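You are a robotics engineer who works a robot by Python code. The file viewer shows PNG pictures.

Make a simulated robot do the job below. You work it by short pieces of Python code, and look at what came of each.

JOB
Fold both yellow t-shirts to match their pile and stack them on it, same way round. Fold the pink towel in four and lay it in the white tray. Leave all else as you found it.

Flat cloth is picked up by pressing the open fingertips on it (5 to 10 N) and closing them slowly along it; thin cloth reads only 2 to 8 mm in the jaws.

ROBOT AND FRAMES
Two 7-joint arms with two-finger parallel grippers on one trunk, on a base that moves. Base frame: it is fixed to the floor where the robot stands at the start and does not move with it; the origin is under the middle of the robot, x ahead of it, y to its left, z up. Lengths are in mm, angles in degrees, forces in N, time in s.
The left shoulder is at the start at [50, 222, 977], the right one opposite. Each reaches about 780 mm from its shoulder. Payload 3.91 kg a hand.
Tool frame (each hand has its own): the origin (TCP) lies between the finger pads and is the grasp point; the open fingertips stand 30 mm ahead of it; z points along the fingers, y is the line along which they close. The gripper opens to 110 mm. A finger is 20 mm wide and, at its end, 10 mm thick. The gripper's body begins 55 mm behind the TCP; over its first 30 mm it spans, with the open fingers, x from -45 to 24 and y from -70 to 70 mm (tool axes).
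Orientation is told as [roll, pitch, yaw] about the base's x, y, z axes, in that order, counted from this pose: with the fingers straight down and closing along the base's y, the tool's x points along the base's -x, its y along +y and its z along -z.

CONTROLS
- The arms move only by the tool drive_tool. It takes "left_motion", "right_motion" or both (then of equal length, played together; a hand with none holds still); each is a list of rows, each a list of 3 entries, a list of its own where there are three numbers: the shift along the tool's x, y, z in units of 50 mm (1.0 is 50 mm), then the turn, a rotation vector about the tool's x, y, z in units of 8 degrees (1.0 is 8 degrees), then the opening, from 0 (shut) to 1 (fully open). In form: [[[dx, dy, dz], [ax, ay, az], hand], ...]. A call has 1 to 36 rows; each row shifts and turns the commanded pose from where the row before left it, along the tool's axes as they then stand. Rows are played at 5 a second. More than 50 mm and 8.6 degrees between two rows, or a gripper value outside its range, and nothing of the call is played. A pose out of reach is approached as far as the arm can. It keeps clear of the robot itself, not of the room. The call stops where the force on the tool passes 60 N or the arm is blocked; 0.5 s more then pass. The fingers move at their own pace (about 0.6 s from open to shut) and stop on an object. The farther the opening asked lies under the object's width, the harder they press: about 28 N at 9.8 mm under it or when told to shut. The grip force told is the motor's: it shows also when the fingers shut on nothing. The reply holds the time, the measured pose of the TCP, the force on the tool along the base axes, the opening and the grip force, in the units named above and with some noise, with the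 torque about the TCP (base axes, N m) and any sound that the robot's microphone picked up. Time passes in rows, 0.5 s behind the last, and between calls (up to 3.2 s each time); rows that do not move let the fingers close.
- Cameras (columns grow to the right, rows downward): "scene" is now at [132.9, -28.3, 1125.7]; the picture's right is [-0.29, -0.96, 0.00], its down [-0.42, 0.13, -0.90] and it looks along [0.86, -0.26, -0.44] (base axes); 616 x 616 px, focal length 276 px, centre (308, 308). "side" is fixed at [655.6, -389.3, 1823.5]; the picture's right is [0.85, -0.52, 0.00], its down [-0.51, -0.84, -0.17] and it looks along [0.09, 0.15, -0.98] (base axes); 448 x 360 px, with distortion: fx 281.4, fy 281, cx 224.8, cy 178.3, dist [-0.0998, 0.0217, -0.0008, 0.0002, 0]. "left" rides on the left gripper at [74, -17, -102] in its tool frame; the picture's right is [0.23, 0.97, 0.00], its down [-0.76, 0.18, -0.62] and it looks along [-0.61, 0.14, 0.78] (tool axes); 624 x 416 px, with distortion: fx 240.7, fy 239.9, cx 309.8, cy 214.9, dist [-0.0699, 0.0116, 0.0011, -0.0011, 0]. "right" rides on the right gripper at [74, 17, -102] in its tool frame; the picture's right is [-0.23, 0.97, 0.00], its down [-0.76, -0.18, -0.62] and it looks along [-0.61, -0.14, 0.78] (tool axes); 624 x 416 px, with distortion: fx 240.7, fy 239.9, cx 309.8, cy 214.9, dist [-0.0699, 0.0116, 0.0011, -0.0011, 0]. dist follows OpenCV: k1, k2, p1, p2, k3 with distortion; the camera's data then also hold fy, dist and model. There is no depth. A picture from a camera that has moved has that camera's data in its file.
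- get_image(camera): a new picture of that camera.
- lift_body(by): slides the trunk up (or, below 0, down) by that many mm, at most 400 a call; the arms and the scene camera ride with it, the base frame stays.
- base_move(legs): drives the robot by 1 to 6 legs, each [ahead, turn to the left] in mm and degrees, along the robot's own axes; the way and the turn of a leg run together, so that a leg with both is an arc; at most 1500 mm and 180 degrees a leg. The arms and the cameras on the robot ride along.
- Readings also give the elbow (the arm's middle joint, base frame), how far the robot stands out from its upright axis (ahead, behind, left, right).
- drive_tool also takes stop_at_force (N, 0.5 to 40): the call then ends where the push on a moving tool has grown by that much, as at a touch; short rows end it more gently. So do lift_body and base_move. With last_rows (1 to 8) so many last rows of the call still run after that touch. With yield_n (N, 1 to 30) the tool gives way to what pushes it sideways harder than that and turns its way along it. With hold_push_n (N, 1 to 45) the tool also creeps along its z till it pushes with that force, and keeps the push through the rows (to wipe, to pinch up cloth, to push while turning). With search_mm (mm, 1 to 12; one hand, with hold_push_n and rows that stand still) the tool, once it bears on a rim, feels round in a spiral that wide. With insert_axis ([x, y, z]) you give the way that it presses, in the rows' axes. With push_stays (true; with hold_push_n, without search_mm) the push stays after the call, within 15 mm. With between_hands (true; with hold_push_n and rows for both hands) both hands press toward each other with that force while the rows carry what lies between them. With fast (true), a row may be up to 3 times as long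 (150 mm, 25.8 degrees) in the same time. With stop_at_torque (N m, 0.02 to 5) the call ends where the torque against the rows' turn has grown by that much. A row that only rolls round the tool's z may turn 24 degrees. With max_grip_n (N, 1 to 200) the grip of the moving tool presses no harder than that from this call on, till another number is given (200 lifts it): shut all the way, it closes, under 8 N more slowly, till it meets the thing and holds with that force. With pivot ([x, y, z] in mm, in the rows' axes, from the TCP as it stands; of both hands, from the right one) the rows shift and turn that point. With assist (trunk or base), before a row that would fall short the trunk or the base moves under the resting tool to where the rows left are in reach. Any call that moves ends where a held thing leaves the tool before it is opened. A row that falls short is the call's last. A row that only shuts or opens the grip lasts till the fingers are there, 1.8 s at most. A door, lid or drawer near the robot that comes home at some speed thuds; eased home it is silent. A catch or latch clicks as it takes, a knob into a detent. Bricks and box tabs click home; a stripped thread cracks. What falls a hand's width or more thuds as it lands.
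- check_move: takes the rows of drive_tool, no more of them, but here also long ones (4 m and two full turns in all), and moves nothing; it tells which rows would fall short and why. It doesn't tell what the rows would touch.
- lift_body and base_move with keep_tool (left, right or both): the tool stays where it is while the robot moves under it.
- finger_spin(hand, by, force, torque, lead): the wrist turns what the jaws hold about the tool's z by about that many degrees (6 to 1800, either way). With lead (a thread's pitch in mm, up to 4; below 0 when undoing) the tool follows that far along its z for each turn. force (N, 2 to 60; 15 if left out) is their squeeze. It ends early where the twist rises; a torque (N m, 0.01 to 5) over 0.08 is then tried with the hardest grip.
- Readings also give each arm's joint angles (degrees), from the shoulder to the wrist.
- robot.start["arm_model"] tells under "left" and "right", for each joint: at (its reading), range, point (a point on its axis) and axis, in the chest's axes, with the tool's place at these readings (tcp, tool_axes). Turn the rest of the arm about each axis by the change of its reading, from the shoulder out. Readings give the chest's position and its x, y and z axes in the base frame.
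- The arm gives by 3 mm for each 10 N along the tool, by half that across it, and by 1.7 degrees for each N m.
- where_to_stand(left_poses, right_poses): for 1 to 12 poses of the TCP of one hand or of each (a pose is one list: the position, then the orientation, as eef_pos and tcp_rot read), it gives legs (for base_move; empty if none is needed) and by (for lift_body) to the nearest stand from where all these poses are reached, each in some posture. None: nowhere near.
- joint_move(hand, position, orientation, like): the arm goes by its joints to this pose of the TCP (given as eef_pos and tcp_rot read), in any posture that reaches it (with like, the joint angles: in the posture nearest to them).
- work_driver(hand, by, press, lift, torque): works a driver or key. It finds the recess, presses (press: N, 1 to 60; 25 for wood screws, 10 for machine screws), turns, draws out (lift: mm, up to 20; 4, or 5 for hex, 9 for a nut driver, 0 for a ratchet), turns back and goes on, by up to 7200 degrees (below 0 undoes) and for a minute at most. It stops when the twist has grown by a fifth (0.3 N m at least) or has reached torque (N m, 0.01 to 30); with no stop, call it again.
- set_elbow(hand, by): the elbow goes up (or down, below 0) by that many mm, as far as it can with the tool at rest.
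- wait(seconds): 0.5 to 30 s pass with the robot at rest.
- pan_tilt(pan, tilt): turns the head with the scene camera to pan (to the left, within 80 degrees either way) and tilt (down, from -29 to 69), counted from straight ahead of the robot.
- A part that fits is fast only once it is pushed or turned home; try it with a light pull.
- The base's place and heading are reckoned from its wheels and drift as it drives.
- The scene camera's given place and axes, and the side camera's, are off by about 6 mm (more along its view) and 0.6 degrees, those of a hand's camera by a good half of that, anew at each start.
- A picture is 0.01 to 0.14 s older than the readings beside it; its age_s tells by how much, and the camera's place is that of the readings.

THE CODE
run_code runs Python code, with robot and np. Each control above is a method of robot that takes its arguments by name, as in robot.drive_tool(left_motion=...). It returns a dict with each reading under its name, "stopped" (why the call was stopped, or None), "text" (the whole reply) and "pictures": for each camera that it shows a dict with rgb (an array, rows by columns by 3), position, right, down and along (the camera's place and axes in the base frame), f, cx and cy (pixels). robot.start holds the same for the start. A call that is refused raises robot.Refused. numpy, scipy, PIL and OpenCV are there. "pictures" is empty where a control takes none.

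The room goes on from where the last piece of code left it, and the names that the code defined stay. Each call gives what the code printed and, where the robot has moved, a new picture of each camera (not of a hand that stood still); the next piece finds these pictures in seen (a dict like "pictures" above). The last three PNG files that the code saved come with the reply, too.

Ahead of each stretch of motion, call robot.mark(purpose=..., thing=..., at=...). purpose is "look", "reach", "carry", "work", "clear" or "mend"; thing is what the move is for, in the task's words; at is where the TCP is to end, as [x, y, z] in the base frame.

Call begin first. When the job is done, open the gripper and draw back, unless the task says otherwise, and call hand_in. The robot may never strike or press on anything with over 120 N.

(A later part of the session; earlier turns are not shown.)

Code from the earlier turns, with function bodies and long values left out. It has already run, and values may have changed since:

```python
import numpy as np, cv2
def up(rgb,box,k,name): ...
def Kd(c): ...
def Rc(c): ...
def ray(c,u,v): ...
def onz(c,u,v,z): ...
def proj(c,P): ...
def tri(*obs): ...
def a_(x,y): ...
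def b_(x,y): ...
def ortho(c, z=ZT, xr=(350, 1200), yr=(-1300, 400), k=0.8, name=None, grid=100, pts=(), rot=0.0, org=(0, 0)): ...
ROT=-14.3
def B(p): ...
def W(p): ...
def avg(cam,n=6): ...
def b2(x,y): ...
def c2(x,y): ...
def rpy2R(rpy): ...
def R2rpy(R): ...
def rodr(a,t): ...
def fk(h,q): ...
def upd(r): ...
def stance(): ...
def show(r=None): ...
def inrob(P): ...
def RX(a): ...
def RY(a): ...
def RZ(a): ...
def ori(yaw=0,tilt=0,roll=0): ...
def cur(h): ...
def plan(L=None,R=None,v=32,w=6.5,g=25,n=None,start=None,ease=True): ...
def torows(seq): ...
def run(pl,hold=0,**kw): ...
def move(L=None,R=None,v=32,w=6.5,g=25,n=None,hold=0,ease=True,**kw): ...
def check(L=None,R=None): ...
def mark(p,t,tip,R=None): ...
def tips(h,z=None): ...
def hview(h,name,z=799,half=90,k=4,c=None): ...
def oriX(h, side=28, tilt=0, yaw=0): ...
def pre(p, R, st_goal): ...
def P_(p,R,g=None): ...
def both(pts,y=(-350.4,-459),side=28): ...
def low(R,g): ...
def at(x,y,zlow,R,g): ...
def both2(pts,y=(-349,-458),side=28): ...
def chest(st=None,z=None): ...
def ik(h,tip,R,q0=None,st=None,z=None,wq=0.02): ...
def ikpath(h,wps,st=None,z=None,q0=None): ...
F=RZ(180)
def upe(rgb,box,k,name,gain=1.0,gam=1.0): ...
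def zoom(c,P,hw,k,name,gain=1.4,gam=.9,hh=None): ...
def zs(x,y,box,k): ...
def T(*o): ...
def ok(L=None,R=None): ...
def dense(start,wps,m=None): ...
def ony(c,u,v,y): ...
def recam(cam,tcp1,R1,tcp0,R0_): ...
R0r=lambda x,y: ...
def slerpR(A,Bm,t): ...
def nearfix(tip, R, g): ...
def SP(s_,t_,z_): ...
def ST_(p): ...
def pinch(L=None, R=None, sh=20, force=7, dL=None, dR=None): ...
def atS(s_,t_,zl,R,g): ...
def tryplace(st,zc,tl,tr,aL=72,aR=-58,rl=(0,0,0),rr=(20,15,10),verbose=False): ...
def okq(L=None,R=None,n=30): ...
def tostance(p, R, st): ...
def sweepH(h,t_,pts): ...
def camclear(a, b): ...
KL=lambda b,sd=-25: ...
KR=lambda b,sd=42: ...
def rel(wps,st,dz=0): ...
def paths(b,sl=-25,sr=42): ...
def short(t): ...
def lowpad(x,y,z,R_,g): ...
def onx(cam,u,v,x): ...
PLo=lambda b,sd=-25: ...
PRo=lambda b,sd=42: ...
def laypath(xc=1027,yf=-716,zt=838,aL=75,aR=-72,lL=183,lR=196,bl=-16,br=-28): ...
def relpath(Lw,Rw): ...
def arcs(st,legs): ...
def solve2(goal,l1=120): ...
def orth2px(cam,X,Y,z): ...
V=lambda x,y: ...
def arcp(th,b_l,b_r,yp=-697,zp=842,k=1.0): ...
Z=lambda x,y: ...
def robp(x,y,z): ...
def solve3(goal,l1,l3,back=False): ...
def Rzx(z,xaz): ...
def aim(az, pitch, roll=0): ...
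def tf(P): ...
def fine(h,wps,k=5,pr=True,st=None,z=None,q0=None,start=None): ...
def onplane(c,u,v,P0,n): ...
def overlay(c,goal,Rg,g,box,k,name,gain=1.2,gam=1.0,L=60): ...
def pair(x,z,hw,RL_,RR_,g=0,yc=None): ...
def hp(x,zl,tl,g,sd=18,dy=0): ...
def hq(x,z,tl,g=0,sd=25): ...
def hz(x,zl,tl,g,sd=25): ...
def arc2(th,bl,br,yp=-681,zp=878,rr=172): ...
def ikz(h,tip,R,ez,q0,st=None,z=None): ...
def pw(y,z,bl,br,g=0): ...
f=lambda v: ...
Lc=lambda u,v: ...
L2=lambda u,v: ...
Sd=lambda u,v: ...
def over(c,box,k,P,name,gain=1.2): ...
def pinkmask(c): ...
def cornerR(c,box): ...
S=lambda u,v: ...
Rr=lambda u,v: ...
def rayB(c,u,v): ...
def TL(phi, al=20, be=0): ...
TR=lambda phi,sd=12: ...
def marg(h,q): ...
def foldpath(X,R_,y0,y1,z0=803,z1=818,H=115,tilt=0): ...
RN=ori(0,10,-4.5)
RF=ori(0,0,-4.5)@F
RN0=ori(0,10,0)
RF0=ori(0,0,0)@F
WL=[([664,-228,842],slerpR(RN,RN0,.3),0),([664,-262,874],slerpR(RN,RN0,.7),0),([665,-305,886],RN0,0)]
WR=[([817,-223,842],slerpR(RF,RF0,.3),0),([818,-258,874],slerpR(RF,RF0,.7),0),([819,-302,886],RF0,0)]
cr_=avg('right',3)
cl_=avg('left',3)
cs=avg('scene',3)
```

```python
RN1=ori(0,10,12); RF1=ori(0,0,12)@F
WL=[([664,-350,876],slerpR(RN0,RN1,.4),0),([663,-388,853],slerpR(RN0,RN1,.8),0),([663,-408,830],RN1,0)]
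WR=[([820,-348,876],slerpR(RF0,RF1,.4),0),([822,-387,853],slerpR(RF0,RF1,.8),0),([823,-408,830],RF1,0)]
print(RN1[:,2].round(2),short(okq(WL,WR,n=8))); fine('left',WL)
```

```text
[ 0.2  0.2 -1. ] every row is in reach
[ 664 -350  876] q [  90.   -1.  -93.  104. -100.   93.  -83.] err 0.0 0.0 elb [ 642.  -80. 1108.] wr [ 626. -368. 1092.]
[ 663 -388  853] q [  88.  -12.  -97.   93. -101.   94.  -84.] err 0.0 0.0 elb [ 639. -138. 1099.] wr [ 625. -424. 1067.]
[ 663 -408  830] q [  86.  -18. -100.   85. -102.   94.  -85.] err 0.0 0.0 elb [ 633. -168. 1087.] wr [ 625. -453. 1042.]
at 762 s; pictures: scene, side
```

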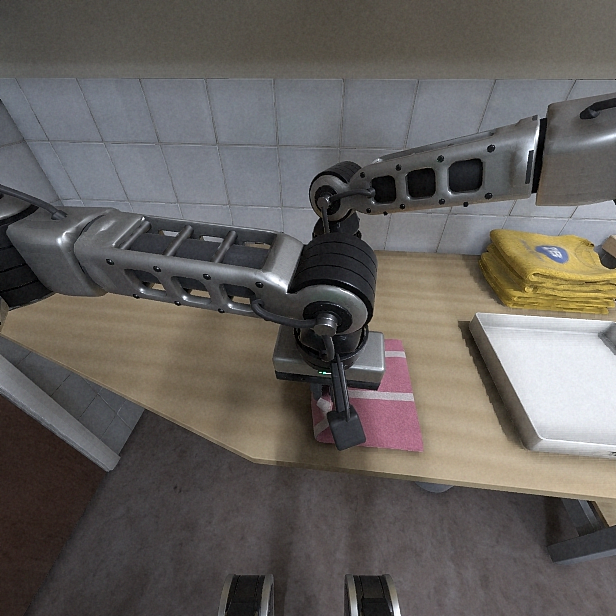

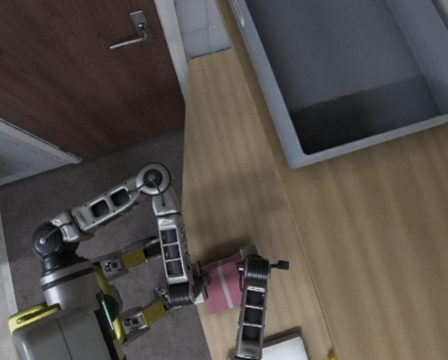

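```python
RN1=ori(0,10,7)
WL=[([664,-350,876],slerpR(RN0,RN1,.4),0),([663,-388,853],slerpR(RN0,RN1,.8),0),([663,-408,830],RN1,0)]
r=move(L=WL,R=WR,v=20)
cr_=avg('right',3); cl_=avg('left',3); cs=avg('scene',3)
upe(cr_['rgb'],(130,60,400,260),4,'a.png',1.4,1.0); upe(cl_['rgb'],(200,50,480,270),4,'b.png',1.3,1.0); upe(cs['rgb'],(280,300,460,480),5,'c.png',1.2,1.0)
```

```text
t 764.3 stop None stance [ 324.1 -324.6    7.7] chest z 1110.0
  left p [ 658.2 -411.2  859.2] rpyB [  7.  -10.2  -1. ] F [3.4 2.6 1.5] gap 10.1 gf 23.2 elb [ 638.6 -148.9 1086. ] q [  86.  -13.  -99.   90. -104.   90.  -83.]
  right p [ 822.6 -414.3  858.2] rpyB [ -12.3   -0.4 -179.9] F [-2.6 -0.4 -0.5] gap 5.3 gf 18.5 elb [ 666.2 -670.2 1153. ] q [ 102.   36. -120.   92.  -72.   57.   54.]
  tip left [ 663.5 -407.6  829.9] err [ 0.5  0.4 -0.1] ang 0.4 rows 8
  tip right [ 822.4 -407.9  828.9] err [-0.6  0.1 -1.1] ang 0.5 rows 8
["left joints allow a turn about the tool's z of: [90.0, -270.0]", "right joints allow a turn about the tool's z of: [130.0, -230.0]", 'stops so far: 2']
at 764 s; pictures: scene, right, left, side, a.png, b.png, c.png
```

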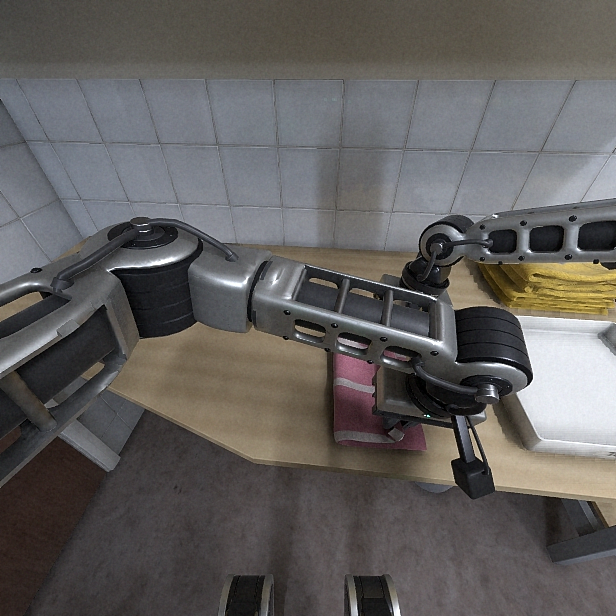

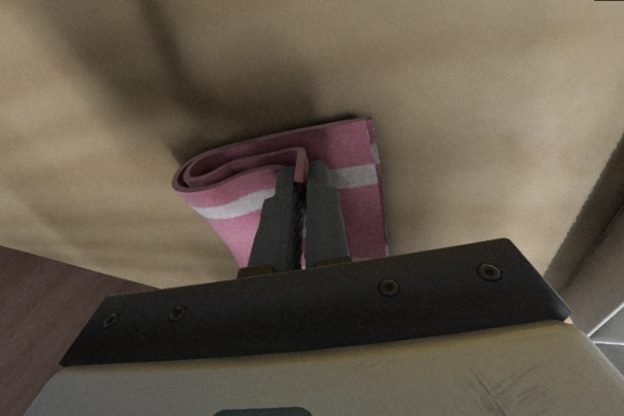

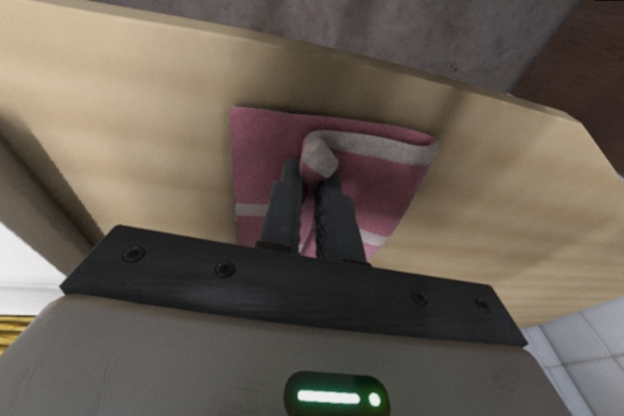

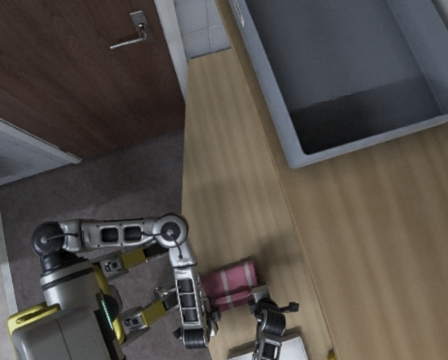

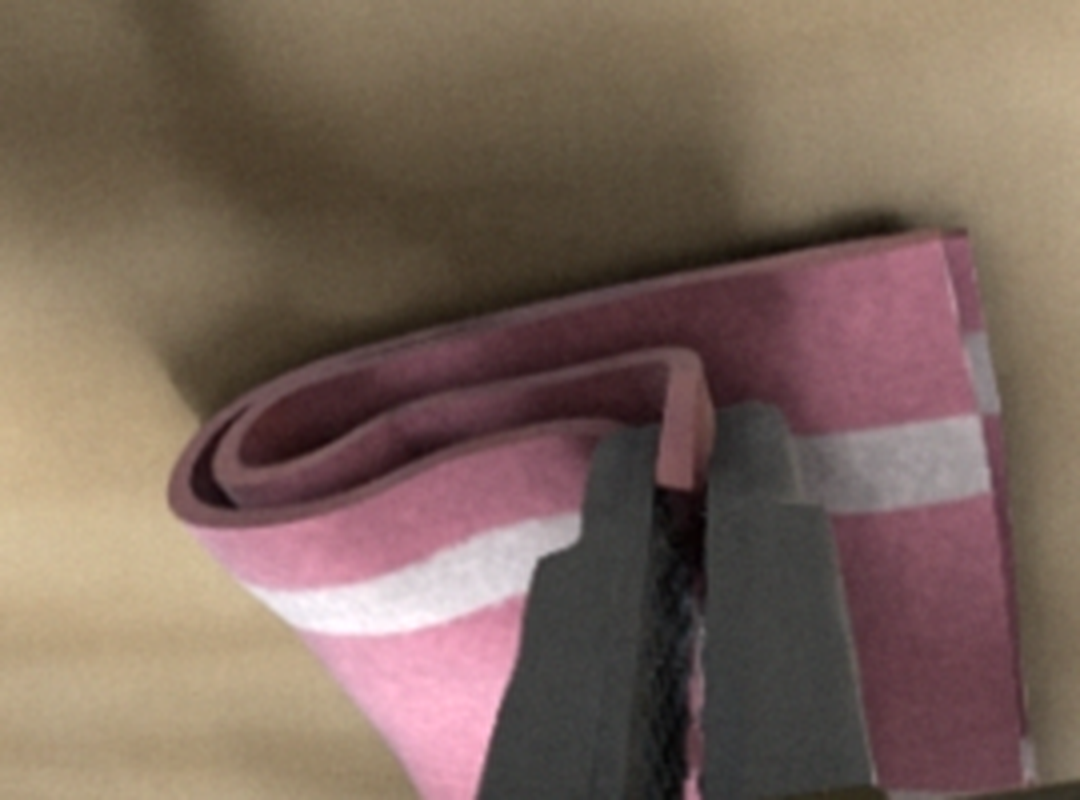

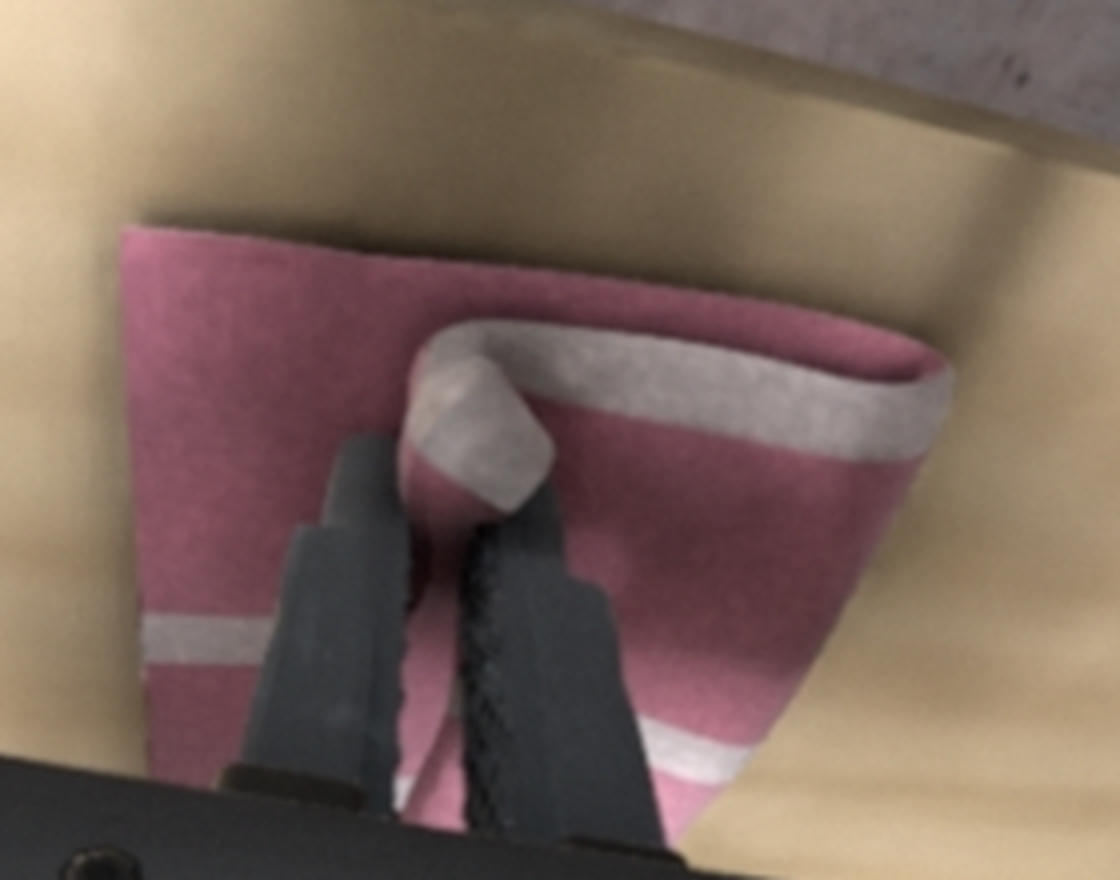

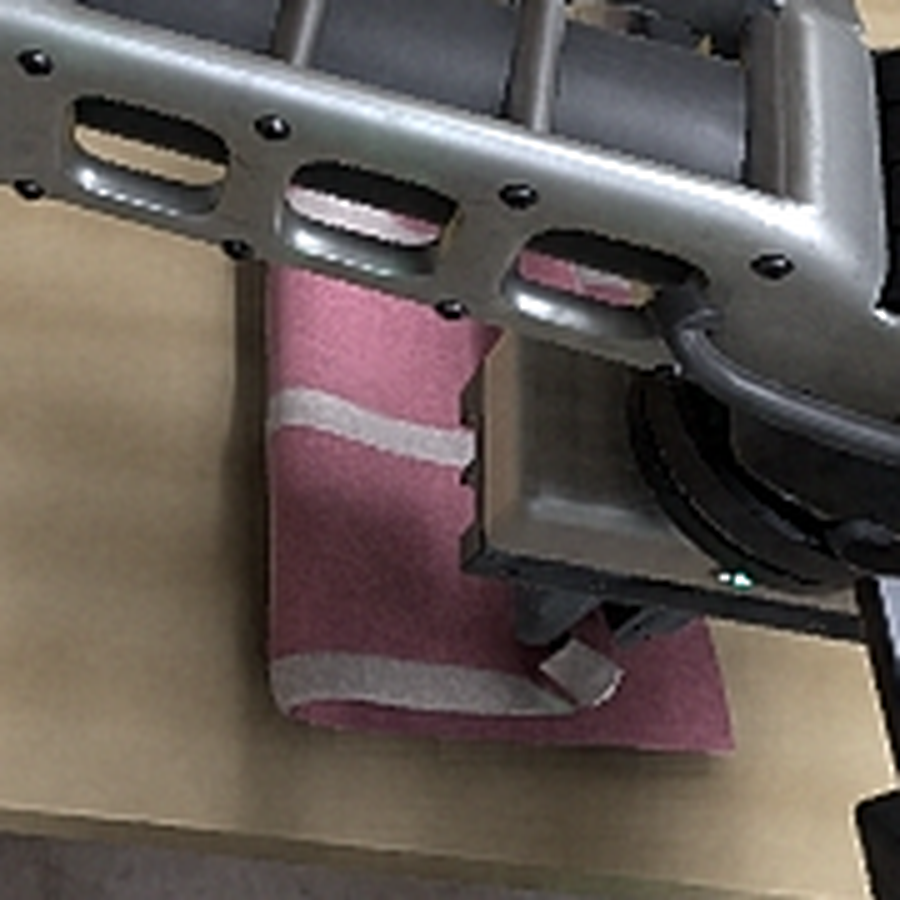

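```python
Rr=lambda u,v:(cr_,130+u/4-.4,60+v/4-.4); Lc=lambda u,v:(cl_,200+u/4-.4,50+v/4-.4); S=lambda u,v:(cs,280+u/5-.4,300+v/5-.4)
print('far: fold',onx(*Rr(168,490),835).round(1),'edge',B(onz(*Rr(965,232),803)).round(1),B(onz(*Rr(942,232),806)).round(1))
print('near corner');T(Lc(122,228),S(735,750)); print('near fold'); T(Lc(953,380),S(271,680))
print('far edge of top layers',[onx(*Rr(u,v),X).round().tolist() for u,v,X in ((690,355,842),(680,488,842),(600,420,835))])
```

```text
far: fold [ 835.  -310.4  835.4] edge [ 846.5 -447.8  803. ] [ 848.  -444.6  806. ]
near corner
[ 622.7 -453.6  833.2] [array([ 0.8, -1.9]), array([ 0.2, -0.7])]
near fold
[ 631.8 -325.9  816.8] [array([-0.2,  0.4]), array([-0. ,  0.2])]
far edge of top layers [[842.0, -408.0, 825.0], [842.0, -416.0, 862.0], [835.0, -393.0, 829.0]]
at 764 s; pictures: none, as the robot has not moved
```

```python
WL=[([662,-409,823],ori(0,10,5),0),([662,-421,823],ori(0,10,3),32),([662,-470,824],ori(0,10,-3),34),([662,-474,880],ori(0,10,-6),40)]
WR=[([823,-415,822],ori(0,0,10)@F,0),([823,-427,822],ori(0,0,6)@F,28),([823,-470,823],ori(0,0,0)@F,30),([823,-474,880],ori(0,0,0)@F,40)]
t=okq(WL,WR,n=12); print(short(t))
mark('clear','pink towel',WL[-1][0],WL[-1][1])
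if t.startswith('every'):
    r=move(L=WL,R=WR,v=16,g=12)
    cr_=avg('right',3); cl_=avg('left',3); cs=avg('scene',3); sd=avg('side',6)
    upe(cr_['rgb'],(130,40,400,260),4,'a.png',1.4,1.0); upe(cl_['rgb'],(230,50,510,270),4,'b.png',1.3,1.0)
    ortho(sd,z=815,xr=(520,900),yr=(-600,-250),k=2.5,name='c.png',rot=ROT,grid=50)
```

```text
every row is in reach
t 767.1 stop None stance [ 324.1 -324.6    7.6] chest z 1110.0
  left p [ 655.9 -471.   909.3] rpyB [ -6.  -10.    0.9] F [ 1.   2.5 -0.8] gap 41.0 gf 0.0 elb [ 636.2 -163.9 1097. ] q [  88.  -16.  -91.   88. -103.   85.  -82.]
  right p [ 823.3 -473.7  910.7] rpyB [  0.3   0.5 179.9] F [ 1.7 -0.9 -2.2] gap 39.1 gf 0.1 elb [ 648.6 -686.1 1190. ] q [ 112.   39. -123.   95.  -74.   71.   55.]
  tip left [ 661.1 -474.1  879.9] err [-0.9 -0.1 -0.1] ang 0.2 rows 11
  tip right [ 823.6 -473.9  880.7] err [0.6 0.1 0.7] ang 0.6 rows 11
["left joints allow a turn about the tool's z of: [90.0, -260.0]", "right joints allow a turn about the tool's z of: [120.0, -230.0]", 'stops so far: 2']
at 767 s; pictures: scene, right, left, side, a.png, b.png, c.png
```

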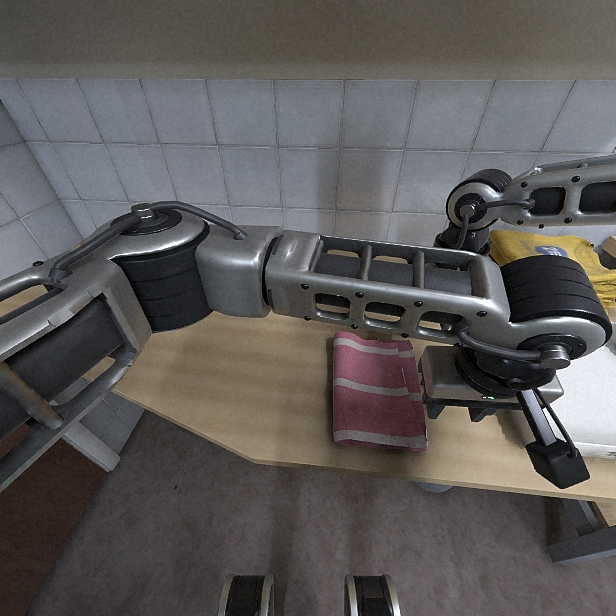

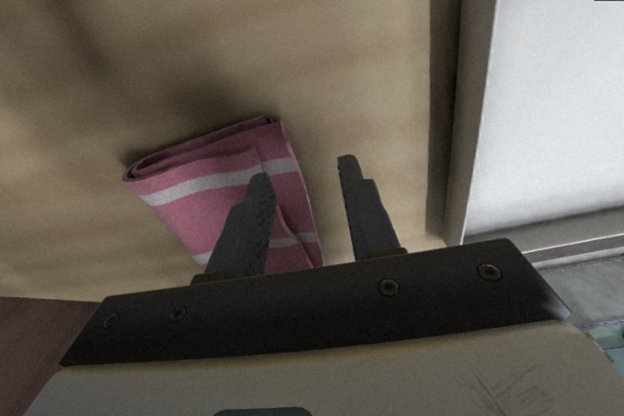

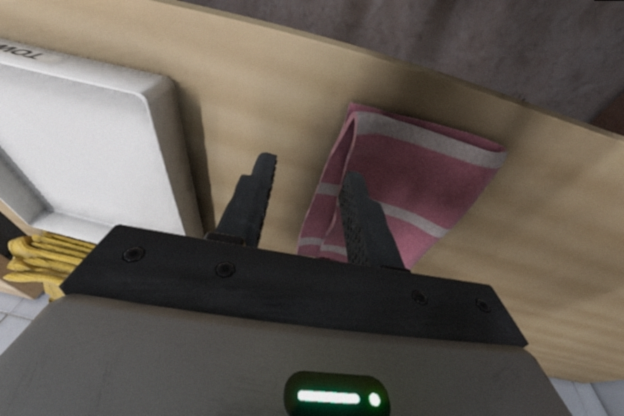

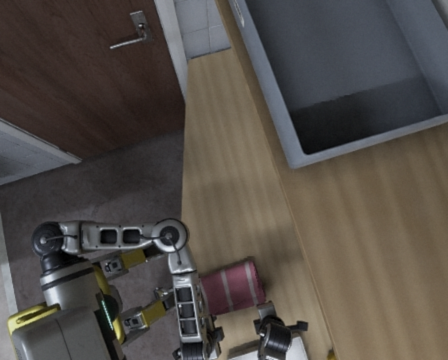

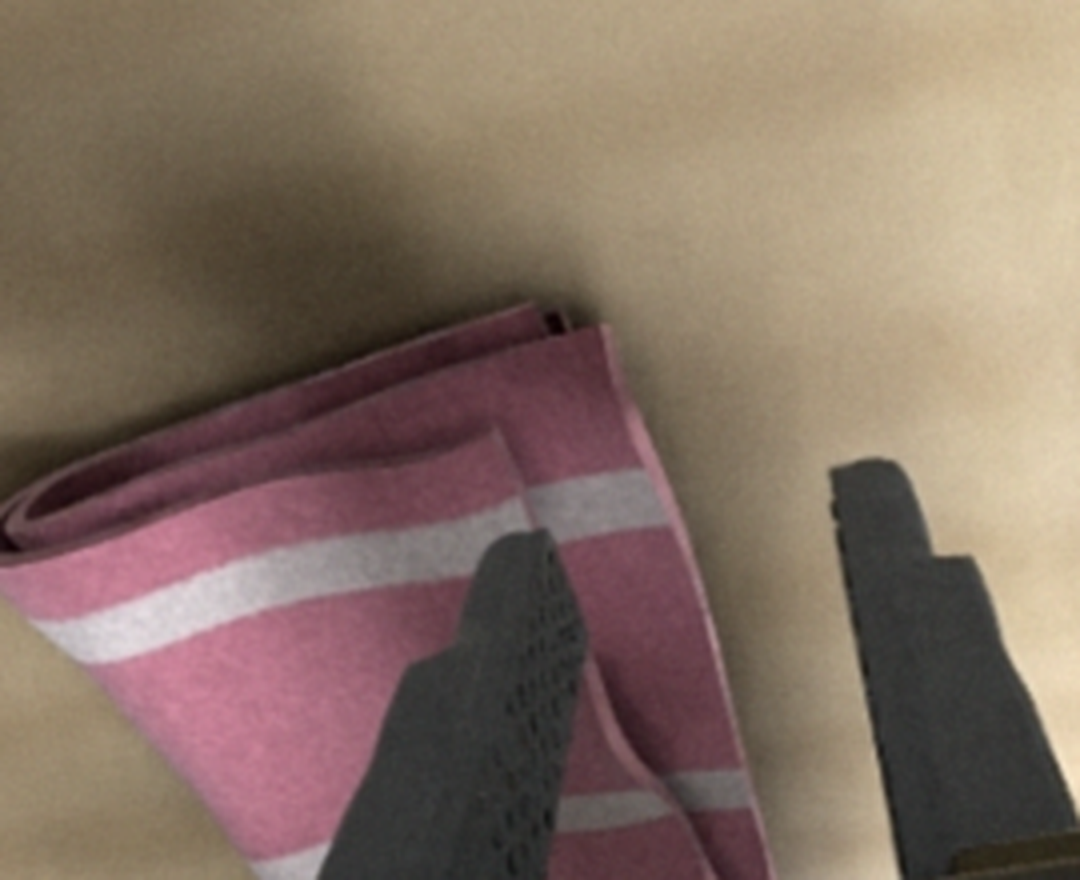

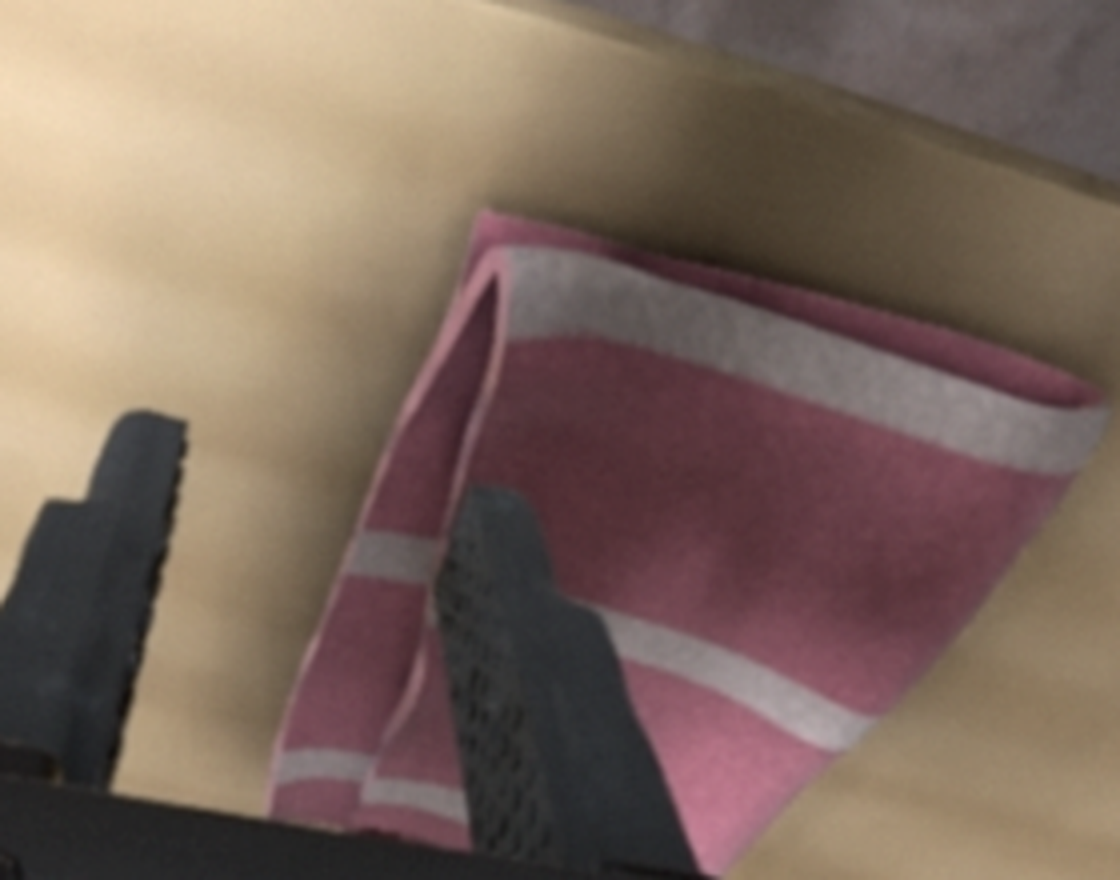

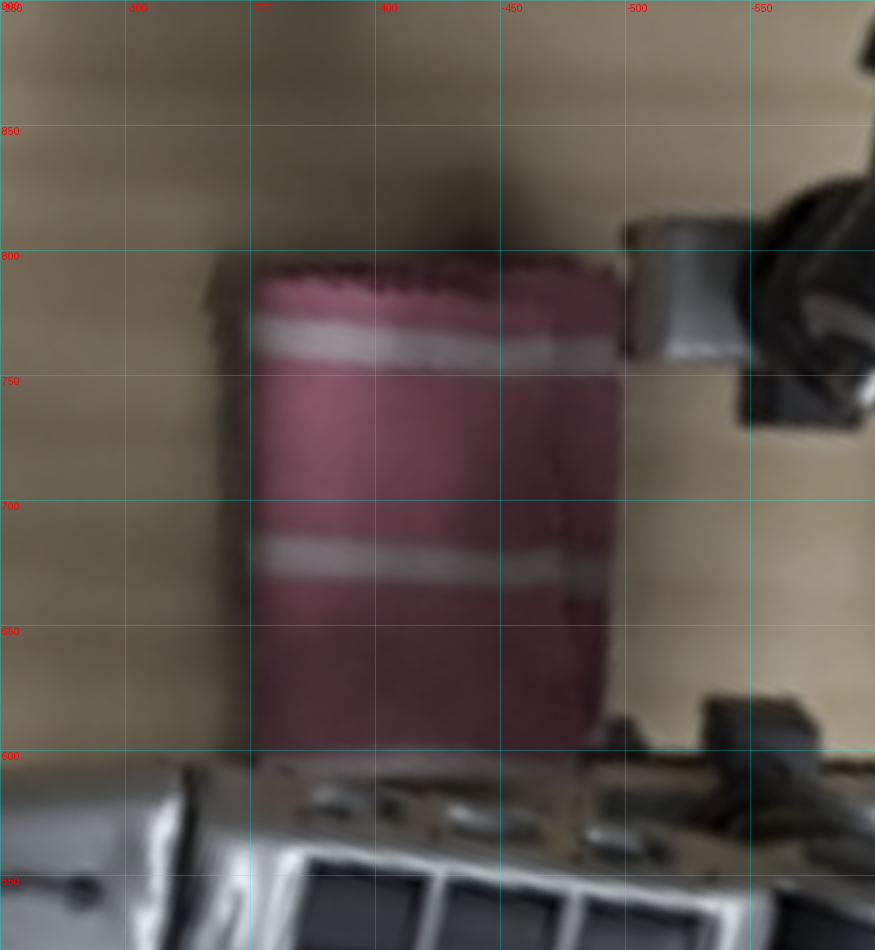

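```python
ortho(cs,z=838,xr=(560,1000),yr=(-900,-250),k=1.6,name='a.png',rot=ROT,grid=50)
ortho(cl_,z=838,xr=(560,1000),yr=(-900,-250),k=1.6,name='b.png',rot=ROT,grid=50)
Rr=lambda u,v:(cr_,130+u/4-.4,40+v/4-.4); Lc=lambda u,v:(cl_,230+u/4-.4,50+v/4-.4)
print('fold far',T((cr_,123,179),(cs,333.5,343)),'fold near',T(Lc(1108,410),(cs,333,437)))
stg=np.array([420,-440,-45.])
Q=RZ(-90)
for nm,X,z in (('touch',705,930),('end',820,815)):
    for h,Y,R_,q_ in (('left',-655,Q@ori(0,10),[90,30,-90,100,-100,85,-150.]),('right',-795,Q@ori(0,0)@F,[105,20,-120,70,-70,72,110.])):
        q,e,a,pts=ik(h,[X,Y,z],R_,np.array(q_),stg); print(nm,h,q.round(),round(e,1),pts[3].round())
```

```text
[ 825.3 -307.2  816.3] [array([15.7,  1.2]), array([-3.8, -5.1])]
[ 631.  -325.   815.9] [array([ 0.4, -0.8]), array([ 0. , -0.5])]
fold far [ 825.3 -307.2  816.3] fold near [ 631.  -325.   815.9]
touch left [  93.   32.  -85.  123.  -92.   87. -134.] 0.0 [ 898. -403. 1124.]
touch right [ 113.   18. -113.   91.  -67.   75.  110.] 0.0 [ 436. -875. 1217.]
end left [  81.   43.  -94.  109. -104.   73. -158.] 0.0 [ 907. -344. 1071.]
end right [  93.   -7. -116.   48.  -69.   72.   96.] 0.0 [ 543. -803. 1115.]
at 767 s; pictures: a.png, b.png
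```

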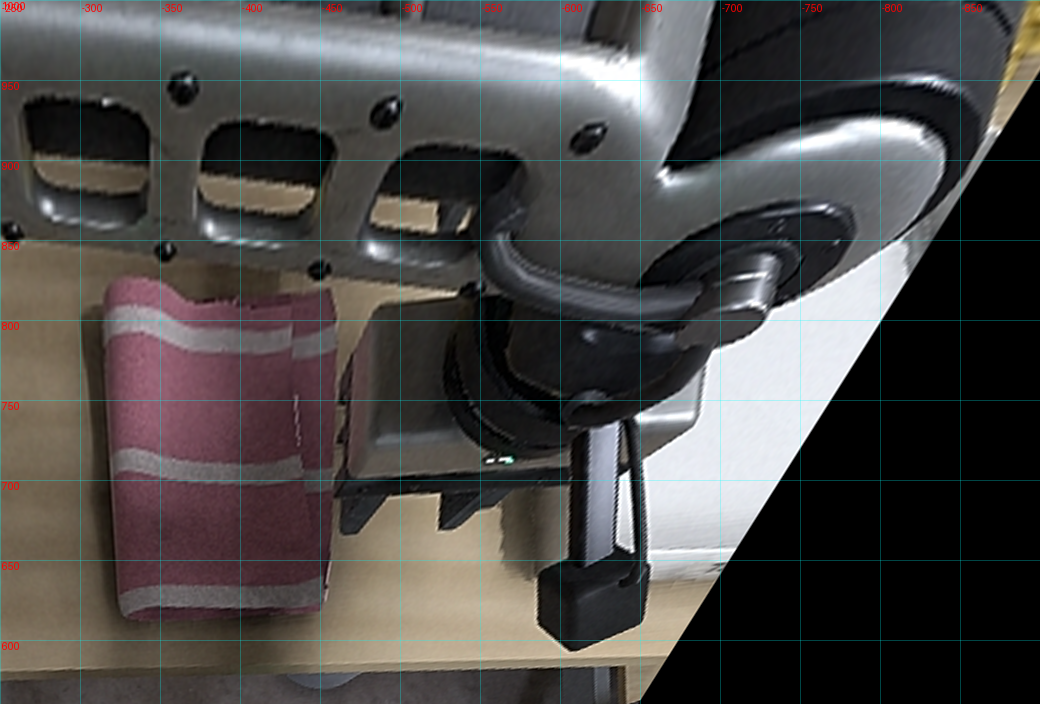

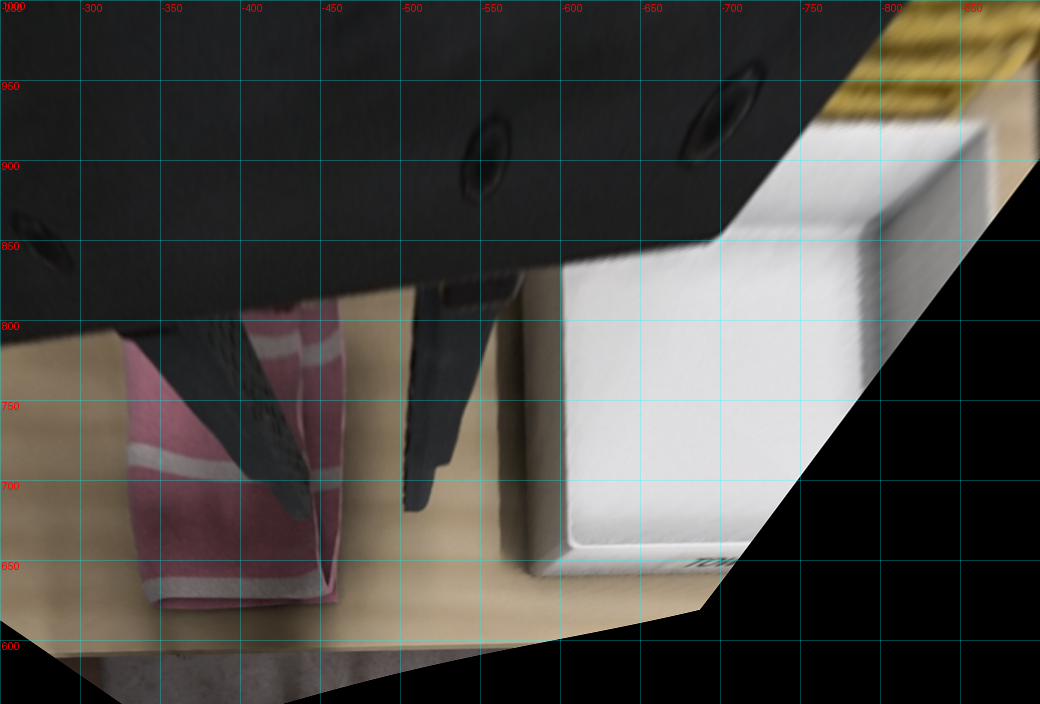

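```python
RN=ori(0,8,-7.5); RF=ori(0,0,-7.5)@F
WL=[([662,-380,880],RN,54),([662,-343,852],RN,54)]; WR=[([815,-375,880],RF,54),([812,-335,852],RF,54)]
t=okq(WL,WR,n=8); print(short(t))
mark('reach','pink towel',[662,-365,806],RN)
r=move(L=WL,R=WR,v=28)
cr_=avg('right',3); cl_=avg('left',3)
ortho(cr_,z=818,xr=(700,900),yr=(-480,-260),k=4,name='a.png',rot=ROT,grid=50)
ortho(cl_,z=815,xr=(580,780),yr=(-480,-260),k=4,name='b.png',rot=ROT,grid=50)
```

```text
every row is in reach
t 769.5 stop None stance [ 324.1 -324.6    7.6] chest z 1109.2
  left p [ 657.9 -339.8  882.5] rpyB [-7.4 -7.8  1. ] F [ 1.   1.6 -0.1] gap 54.3 gf 0.0 elb [ 633.4  -27.4 1077. ] q [  84.   11.  -92.  112. -105.   82.  -85.]
  right p [ 811.4 -330.9  882.1] rpyB [  7.3  -0.2 179.9] F [ 3.3 -0.1  1.6] gap 54.1 gf 0.0 elb [ 691.8 -548.1 1175. ] q [ 105.   12. -120.   80.  -72.   74.   68.]
  tip left [ 662.  -343.6  853. ] err [ 0.  -0.6  1. ] ang 0.2 rows 7
  tip right [ 811.3 -334.8  852.3] err [-0.7  0.2  0.3] ang 0.3 rows 7
["left joints allow a turn about the tool's z of: [90.0, -270.0]", "right joints allow a turn about the tool's z of: [110.0, -240.0]", 'stops so far: 2']
at 770 s; pictures: scene, right, left, side, a.png, b.png
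```

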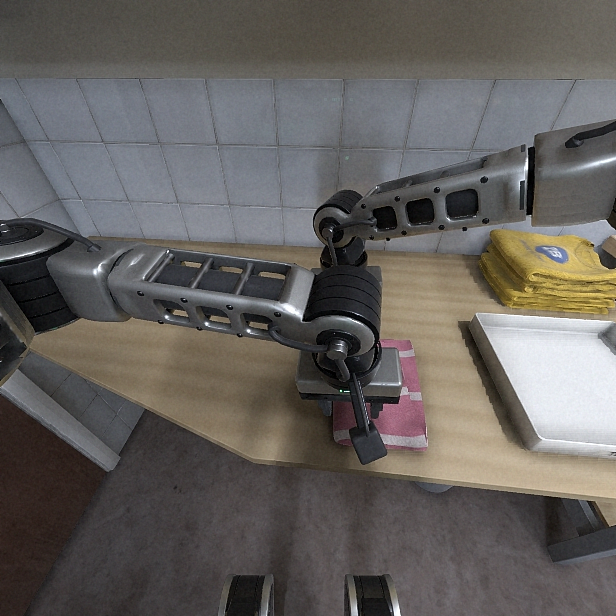

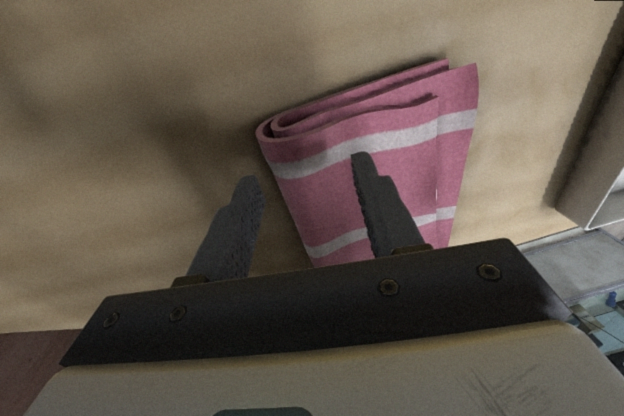

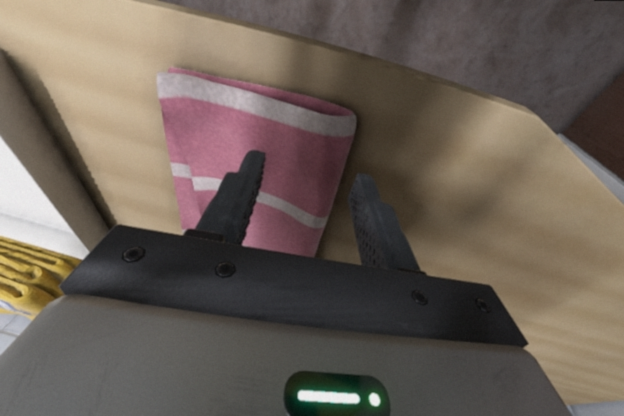

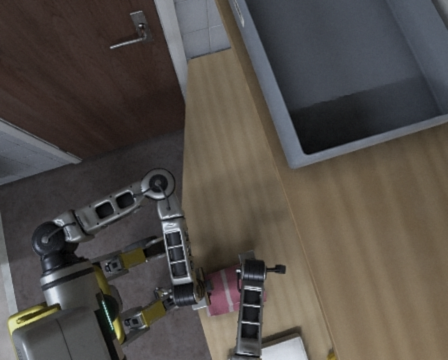

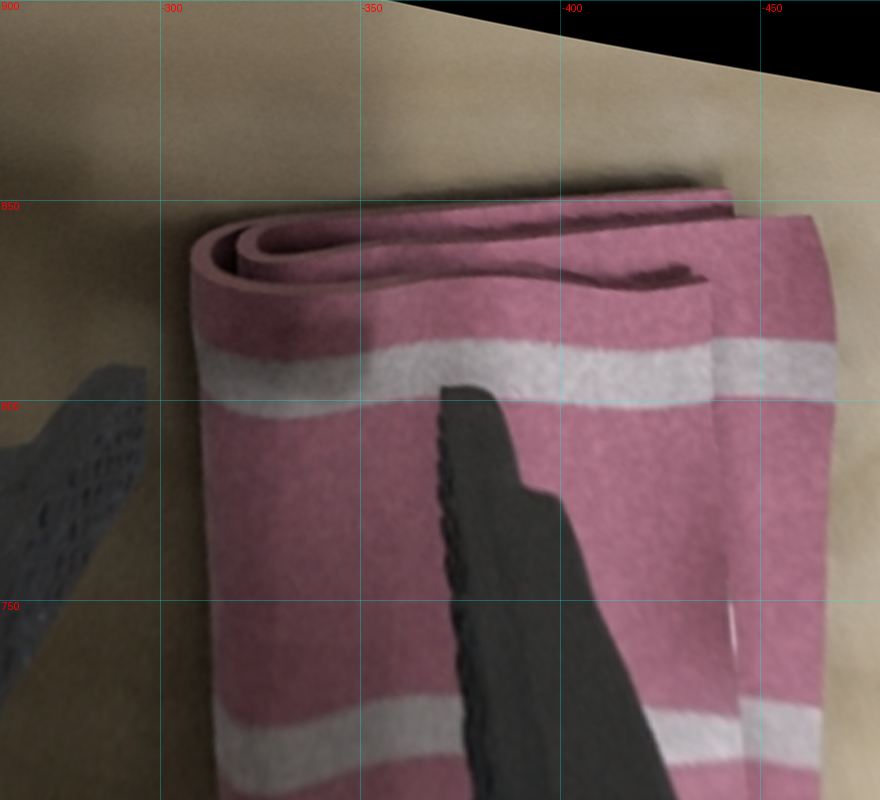

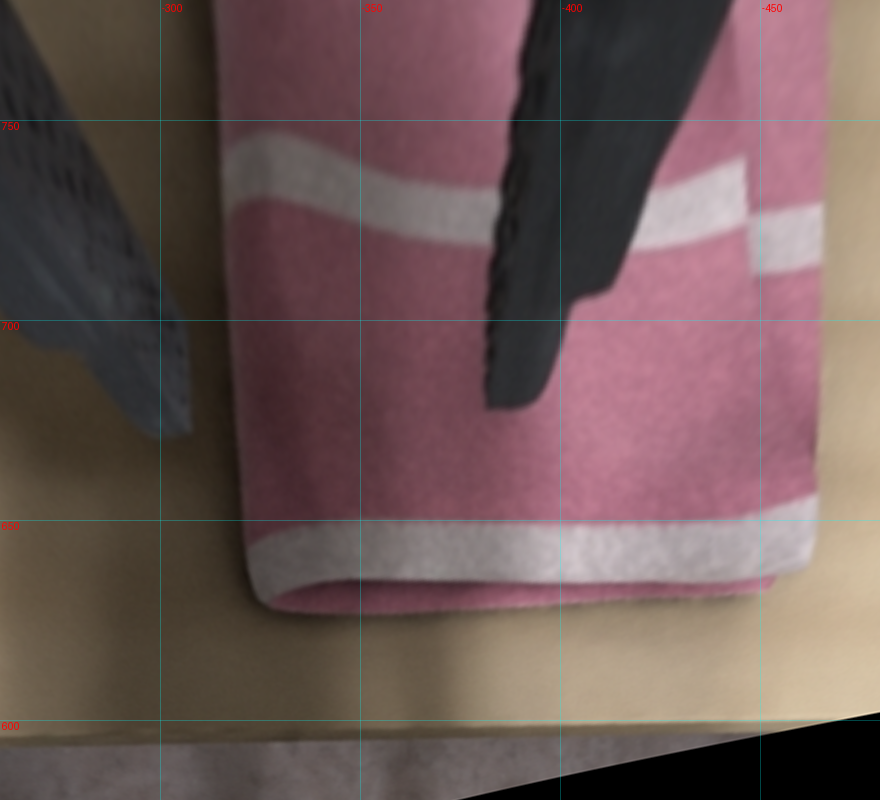

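```python
r=move(L=[at(662,-340,828,RN,54)],R=[at(812,-329,828,RF,54)],n=2)
r=pinch(L=(662,-340,803,RN,54),R=(812,-329,803,RF,54),sh=16,force=8,dL=(0,-1,0),dR=(0,-1,0))
cr_=avg('right',3); cl_=avg('left',3); cs=avg('scene',3)
upe(cr_['rgb'],(200,60,480,280),4,'a.png',1.2,1.0); upe(cl_['rgb'],(150,60,430,280),4,'b.png',1.2,1.0)
```

```text
t 770.3 stop None stance [ 324.1 -324.6    7.6] chest z 1109.2
  left p [ 657.8 -336.5  862.6] rpyB [-7.4 -7.8  1. ] F [1.1 1.8 0.8] gap 54.3 gf 0.0 elb [ 630.5  -24.  1067. ] q [  82.   11.  -95.  112. -108.   80.  -85.]
  right p [ 812.6 -325.9  862.5] rpyB [  7.3  -0.2 179.9] F [ 3.2 -0.5  1.1] gap 54.1 gf 0.0 elb [ 694.9 -540.1 1162. ] q [ 102.   10. -120.   78.  -74.   73.   69.]
  tip left [ 661.9 -340.2  833.1] err [-0.1 -0.2 -1.1] ang 0.2 rows 2
  tip right [ 812.5 -329.7  832.7] err [ 0.5 -0.7 -0.1] ang 0.3 rows 2
["left joints allow a turn about the tool's z of: [90.0, -280.0]", "right joints allow a turn about the tool's z of: [110.0, -240.0]", 'stops so far: 2']
t 771.2 stop None stance [ 324.1 -324.6    7.7] chest z 1109.2
  left p [ 657.5 -336.3  843.3] rpyB [-7.9 -7.9  1.1] F [1.6 1.8 1.1] gap 54.3 gf 0.0 elb [ 628.3  -23.6 1056. ] q [  80.   12.  -96.  111. -111.   78.  -85.]
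  right p [ 812.1 -324.4  842.3] rpyB [   7.6    0.4 -179.7] F [ 4.7 -0.6  2.4] gap 54.1 gf 0.1 elb [ 696.9 -535.5 1152. ] q [ 100.   10. -122.   78.  -75.   71.   69.]
  tip left [ 661.7 -340.4  813.9] err [-0.3 -0.4  0.7] ang 0.3 rows 2
  tip right [ 812.3 -328.3  812.6] err [0.3 0.7 0.7] ang 0.5 rows 2
["left joints allow a turn about the tool's z of: [90.0, -280.0]", "right joints allow a turn about the tool's z of: [110.0, -240.0]", 'stops so far: 2']
t 772.5 stop None stance [ 324.1 -324.6    7.7] chest z 1109.2
  left p [ 658.4 -336.5  837.8] rpyB [-7.8 -8.   1. ] F [-0.1  3.3  6.8] gap 54.3 gf 0.0 elb [ 628.5  -24.5 1053. ] q [  80.   11.  -97.  110. -112.   78.  -85.]
  right p [ 811.8 -325.   838. ] rpyB [   7.9    0.  -179.8] F [3.6 0.8 7.1] gap 54.1 gf 0.0 elb [ 697.3 -533.3 1148. ] q [ 100.    9. -122.   77.  -75.   71.   69.]
  tip left [ 662.6 -340.5  808.4] err [ 0.6 -0.5 -0.8] ang 0.2 rows 6
  tip right [ 811.8 -329.1  808.3] err [-0.2 -0.1  0.5] ang 0.4 rows 6
['left_mean force: [0.6, 2.76, 6.3]', 'right_mean force: [3.75, -0.54, 6.67]', "left joints allow a turn about the tool's z of: [90.0, -280.0]", "right joints allow a turn about the tool's z of: [110.0, -240.0]", 'stops so far: 2']
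t 775.1 stop None stance [ 324.1 -324.6    7.7] chest z 1109.2
  left p [ 659.1 -351.8  840.4] rpyB [-7.6 -8.3  1.4] F [1.  4.9 7.7] gap 15.8 gf 28.2 elb [ 632.5  -40.  1054. ] q [  80.    8.  -97.  108. -111.   79.  -84.]
  right p [ 811.1 -339.6  842.7] rpyB [   7.6   -0.4 -179.8] F [1.5 4.1 8.2] gap 10.8 gf 27.8 elb [ 696.2 -549.1 1153. ] q [ 101.   12. -122.   79.  -75.   71.   68.]
  tip left [ 663.5 -355.7  811. ] err [0.9 0.8 2.6] ang 0.6 rows 11
  tip right [ 810.9 -343.5  813. ] err [-0.9  1.5  4.7] ang 0.5 rows 11
['left_mean force: [2.21, 4.14, 7.65]', 'right_mean force: [3.4, 4.0, 9.36]', "left joints allow a turn about the tool's z of: [90.0, -280.0]", "right joints allow a turn about the tool's z of: [110.0, -240.0]", 'stops so far: 2']
at 775 s; pictures: scene, right, left, side, a.png, b.png
```

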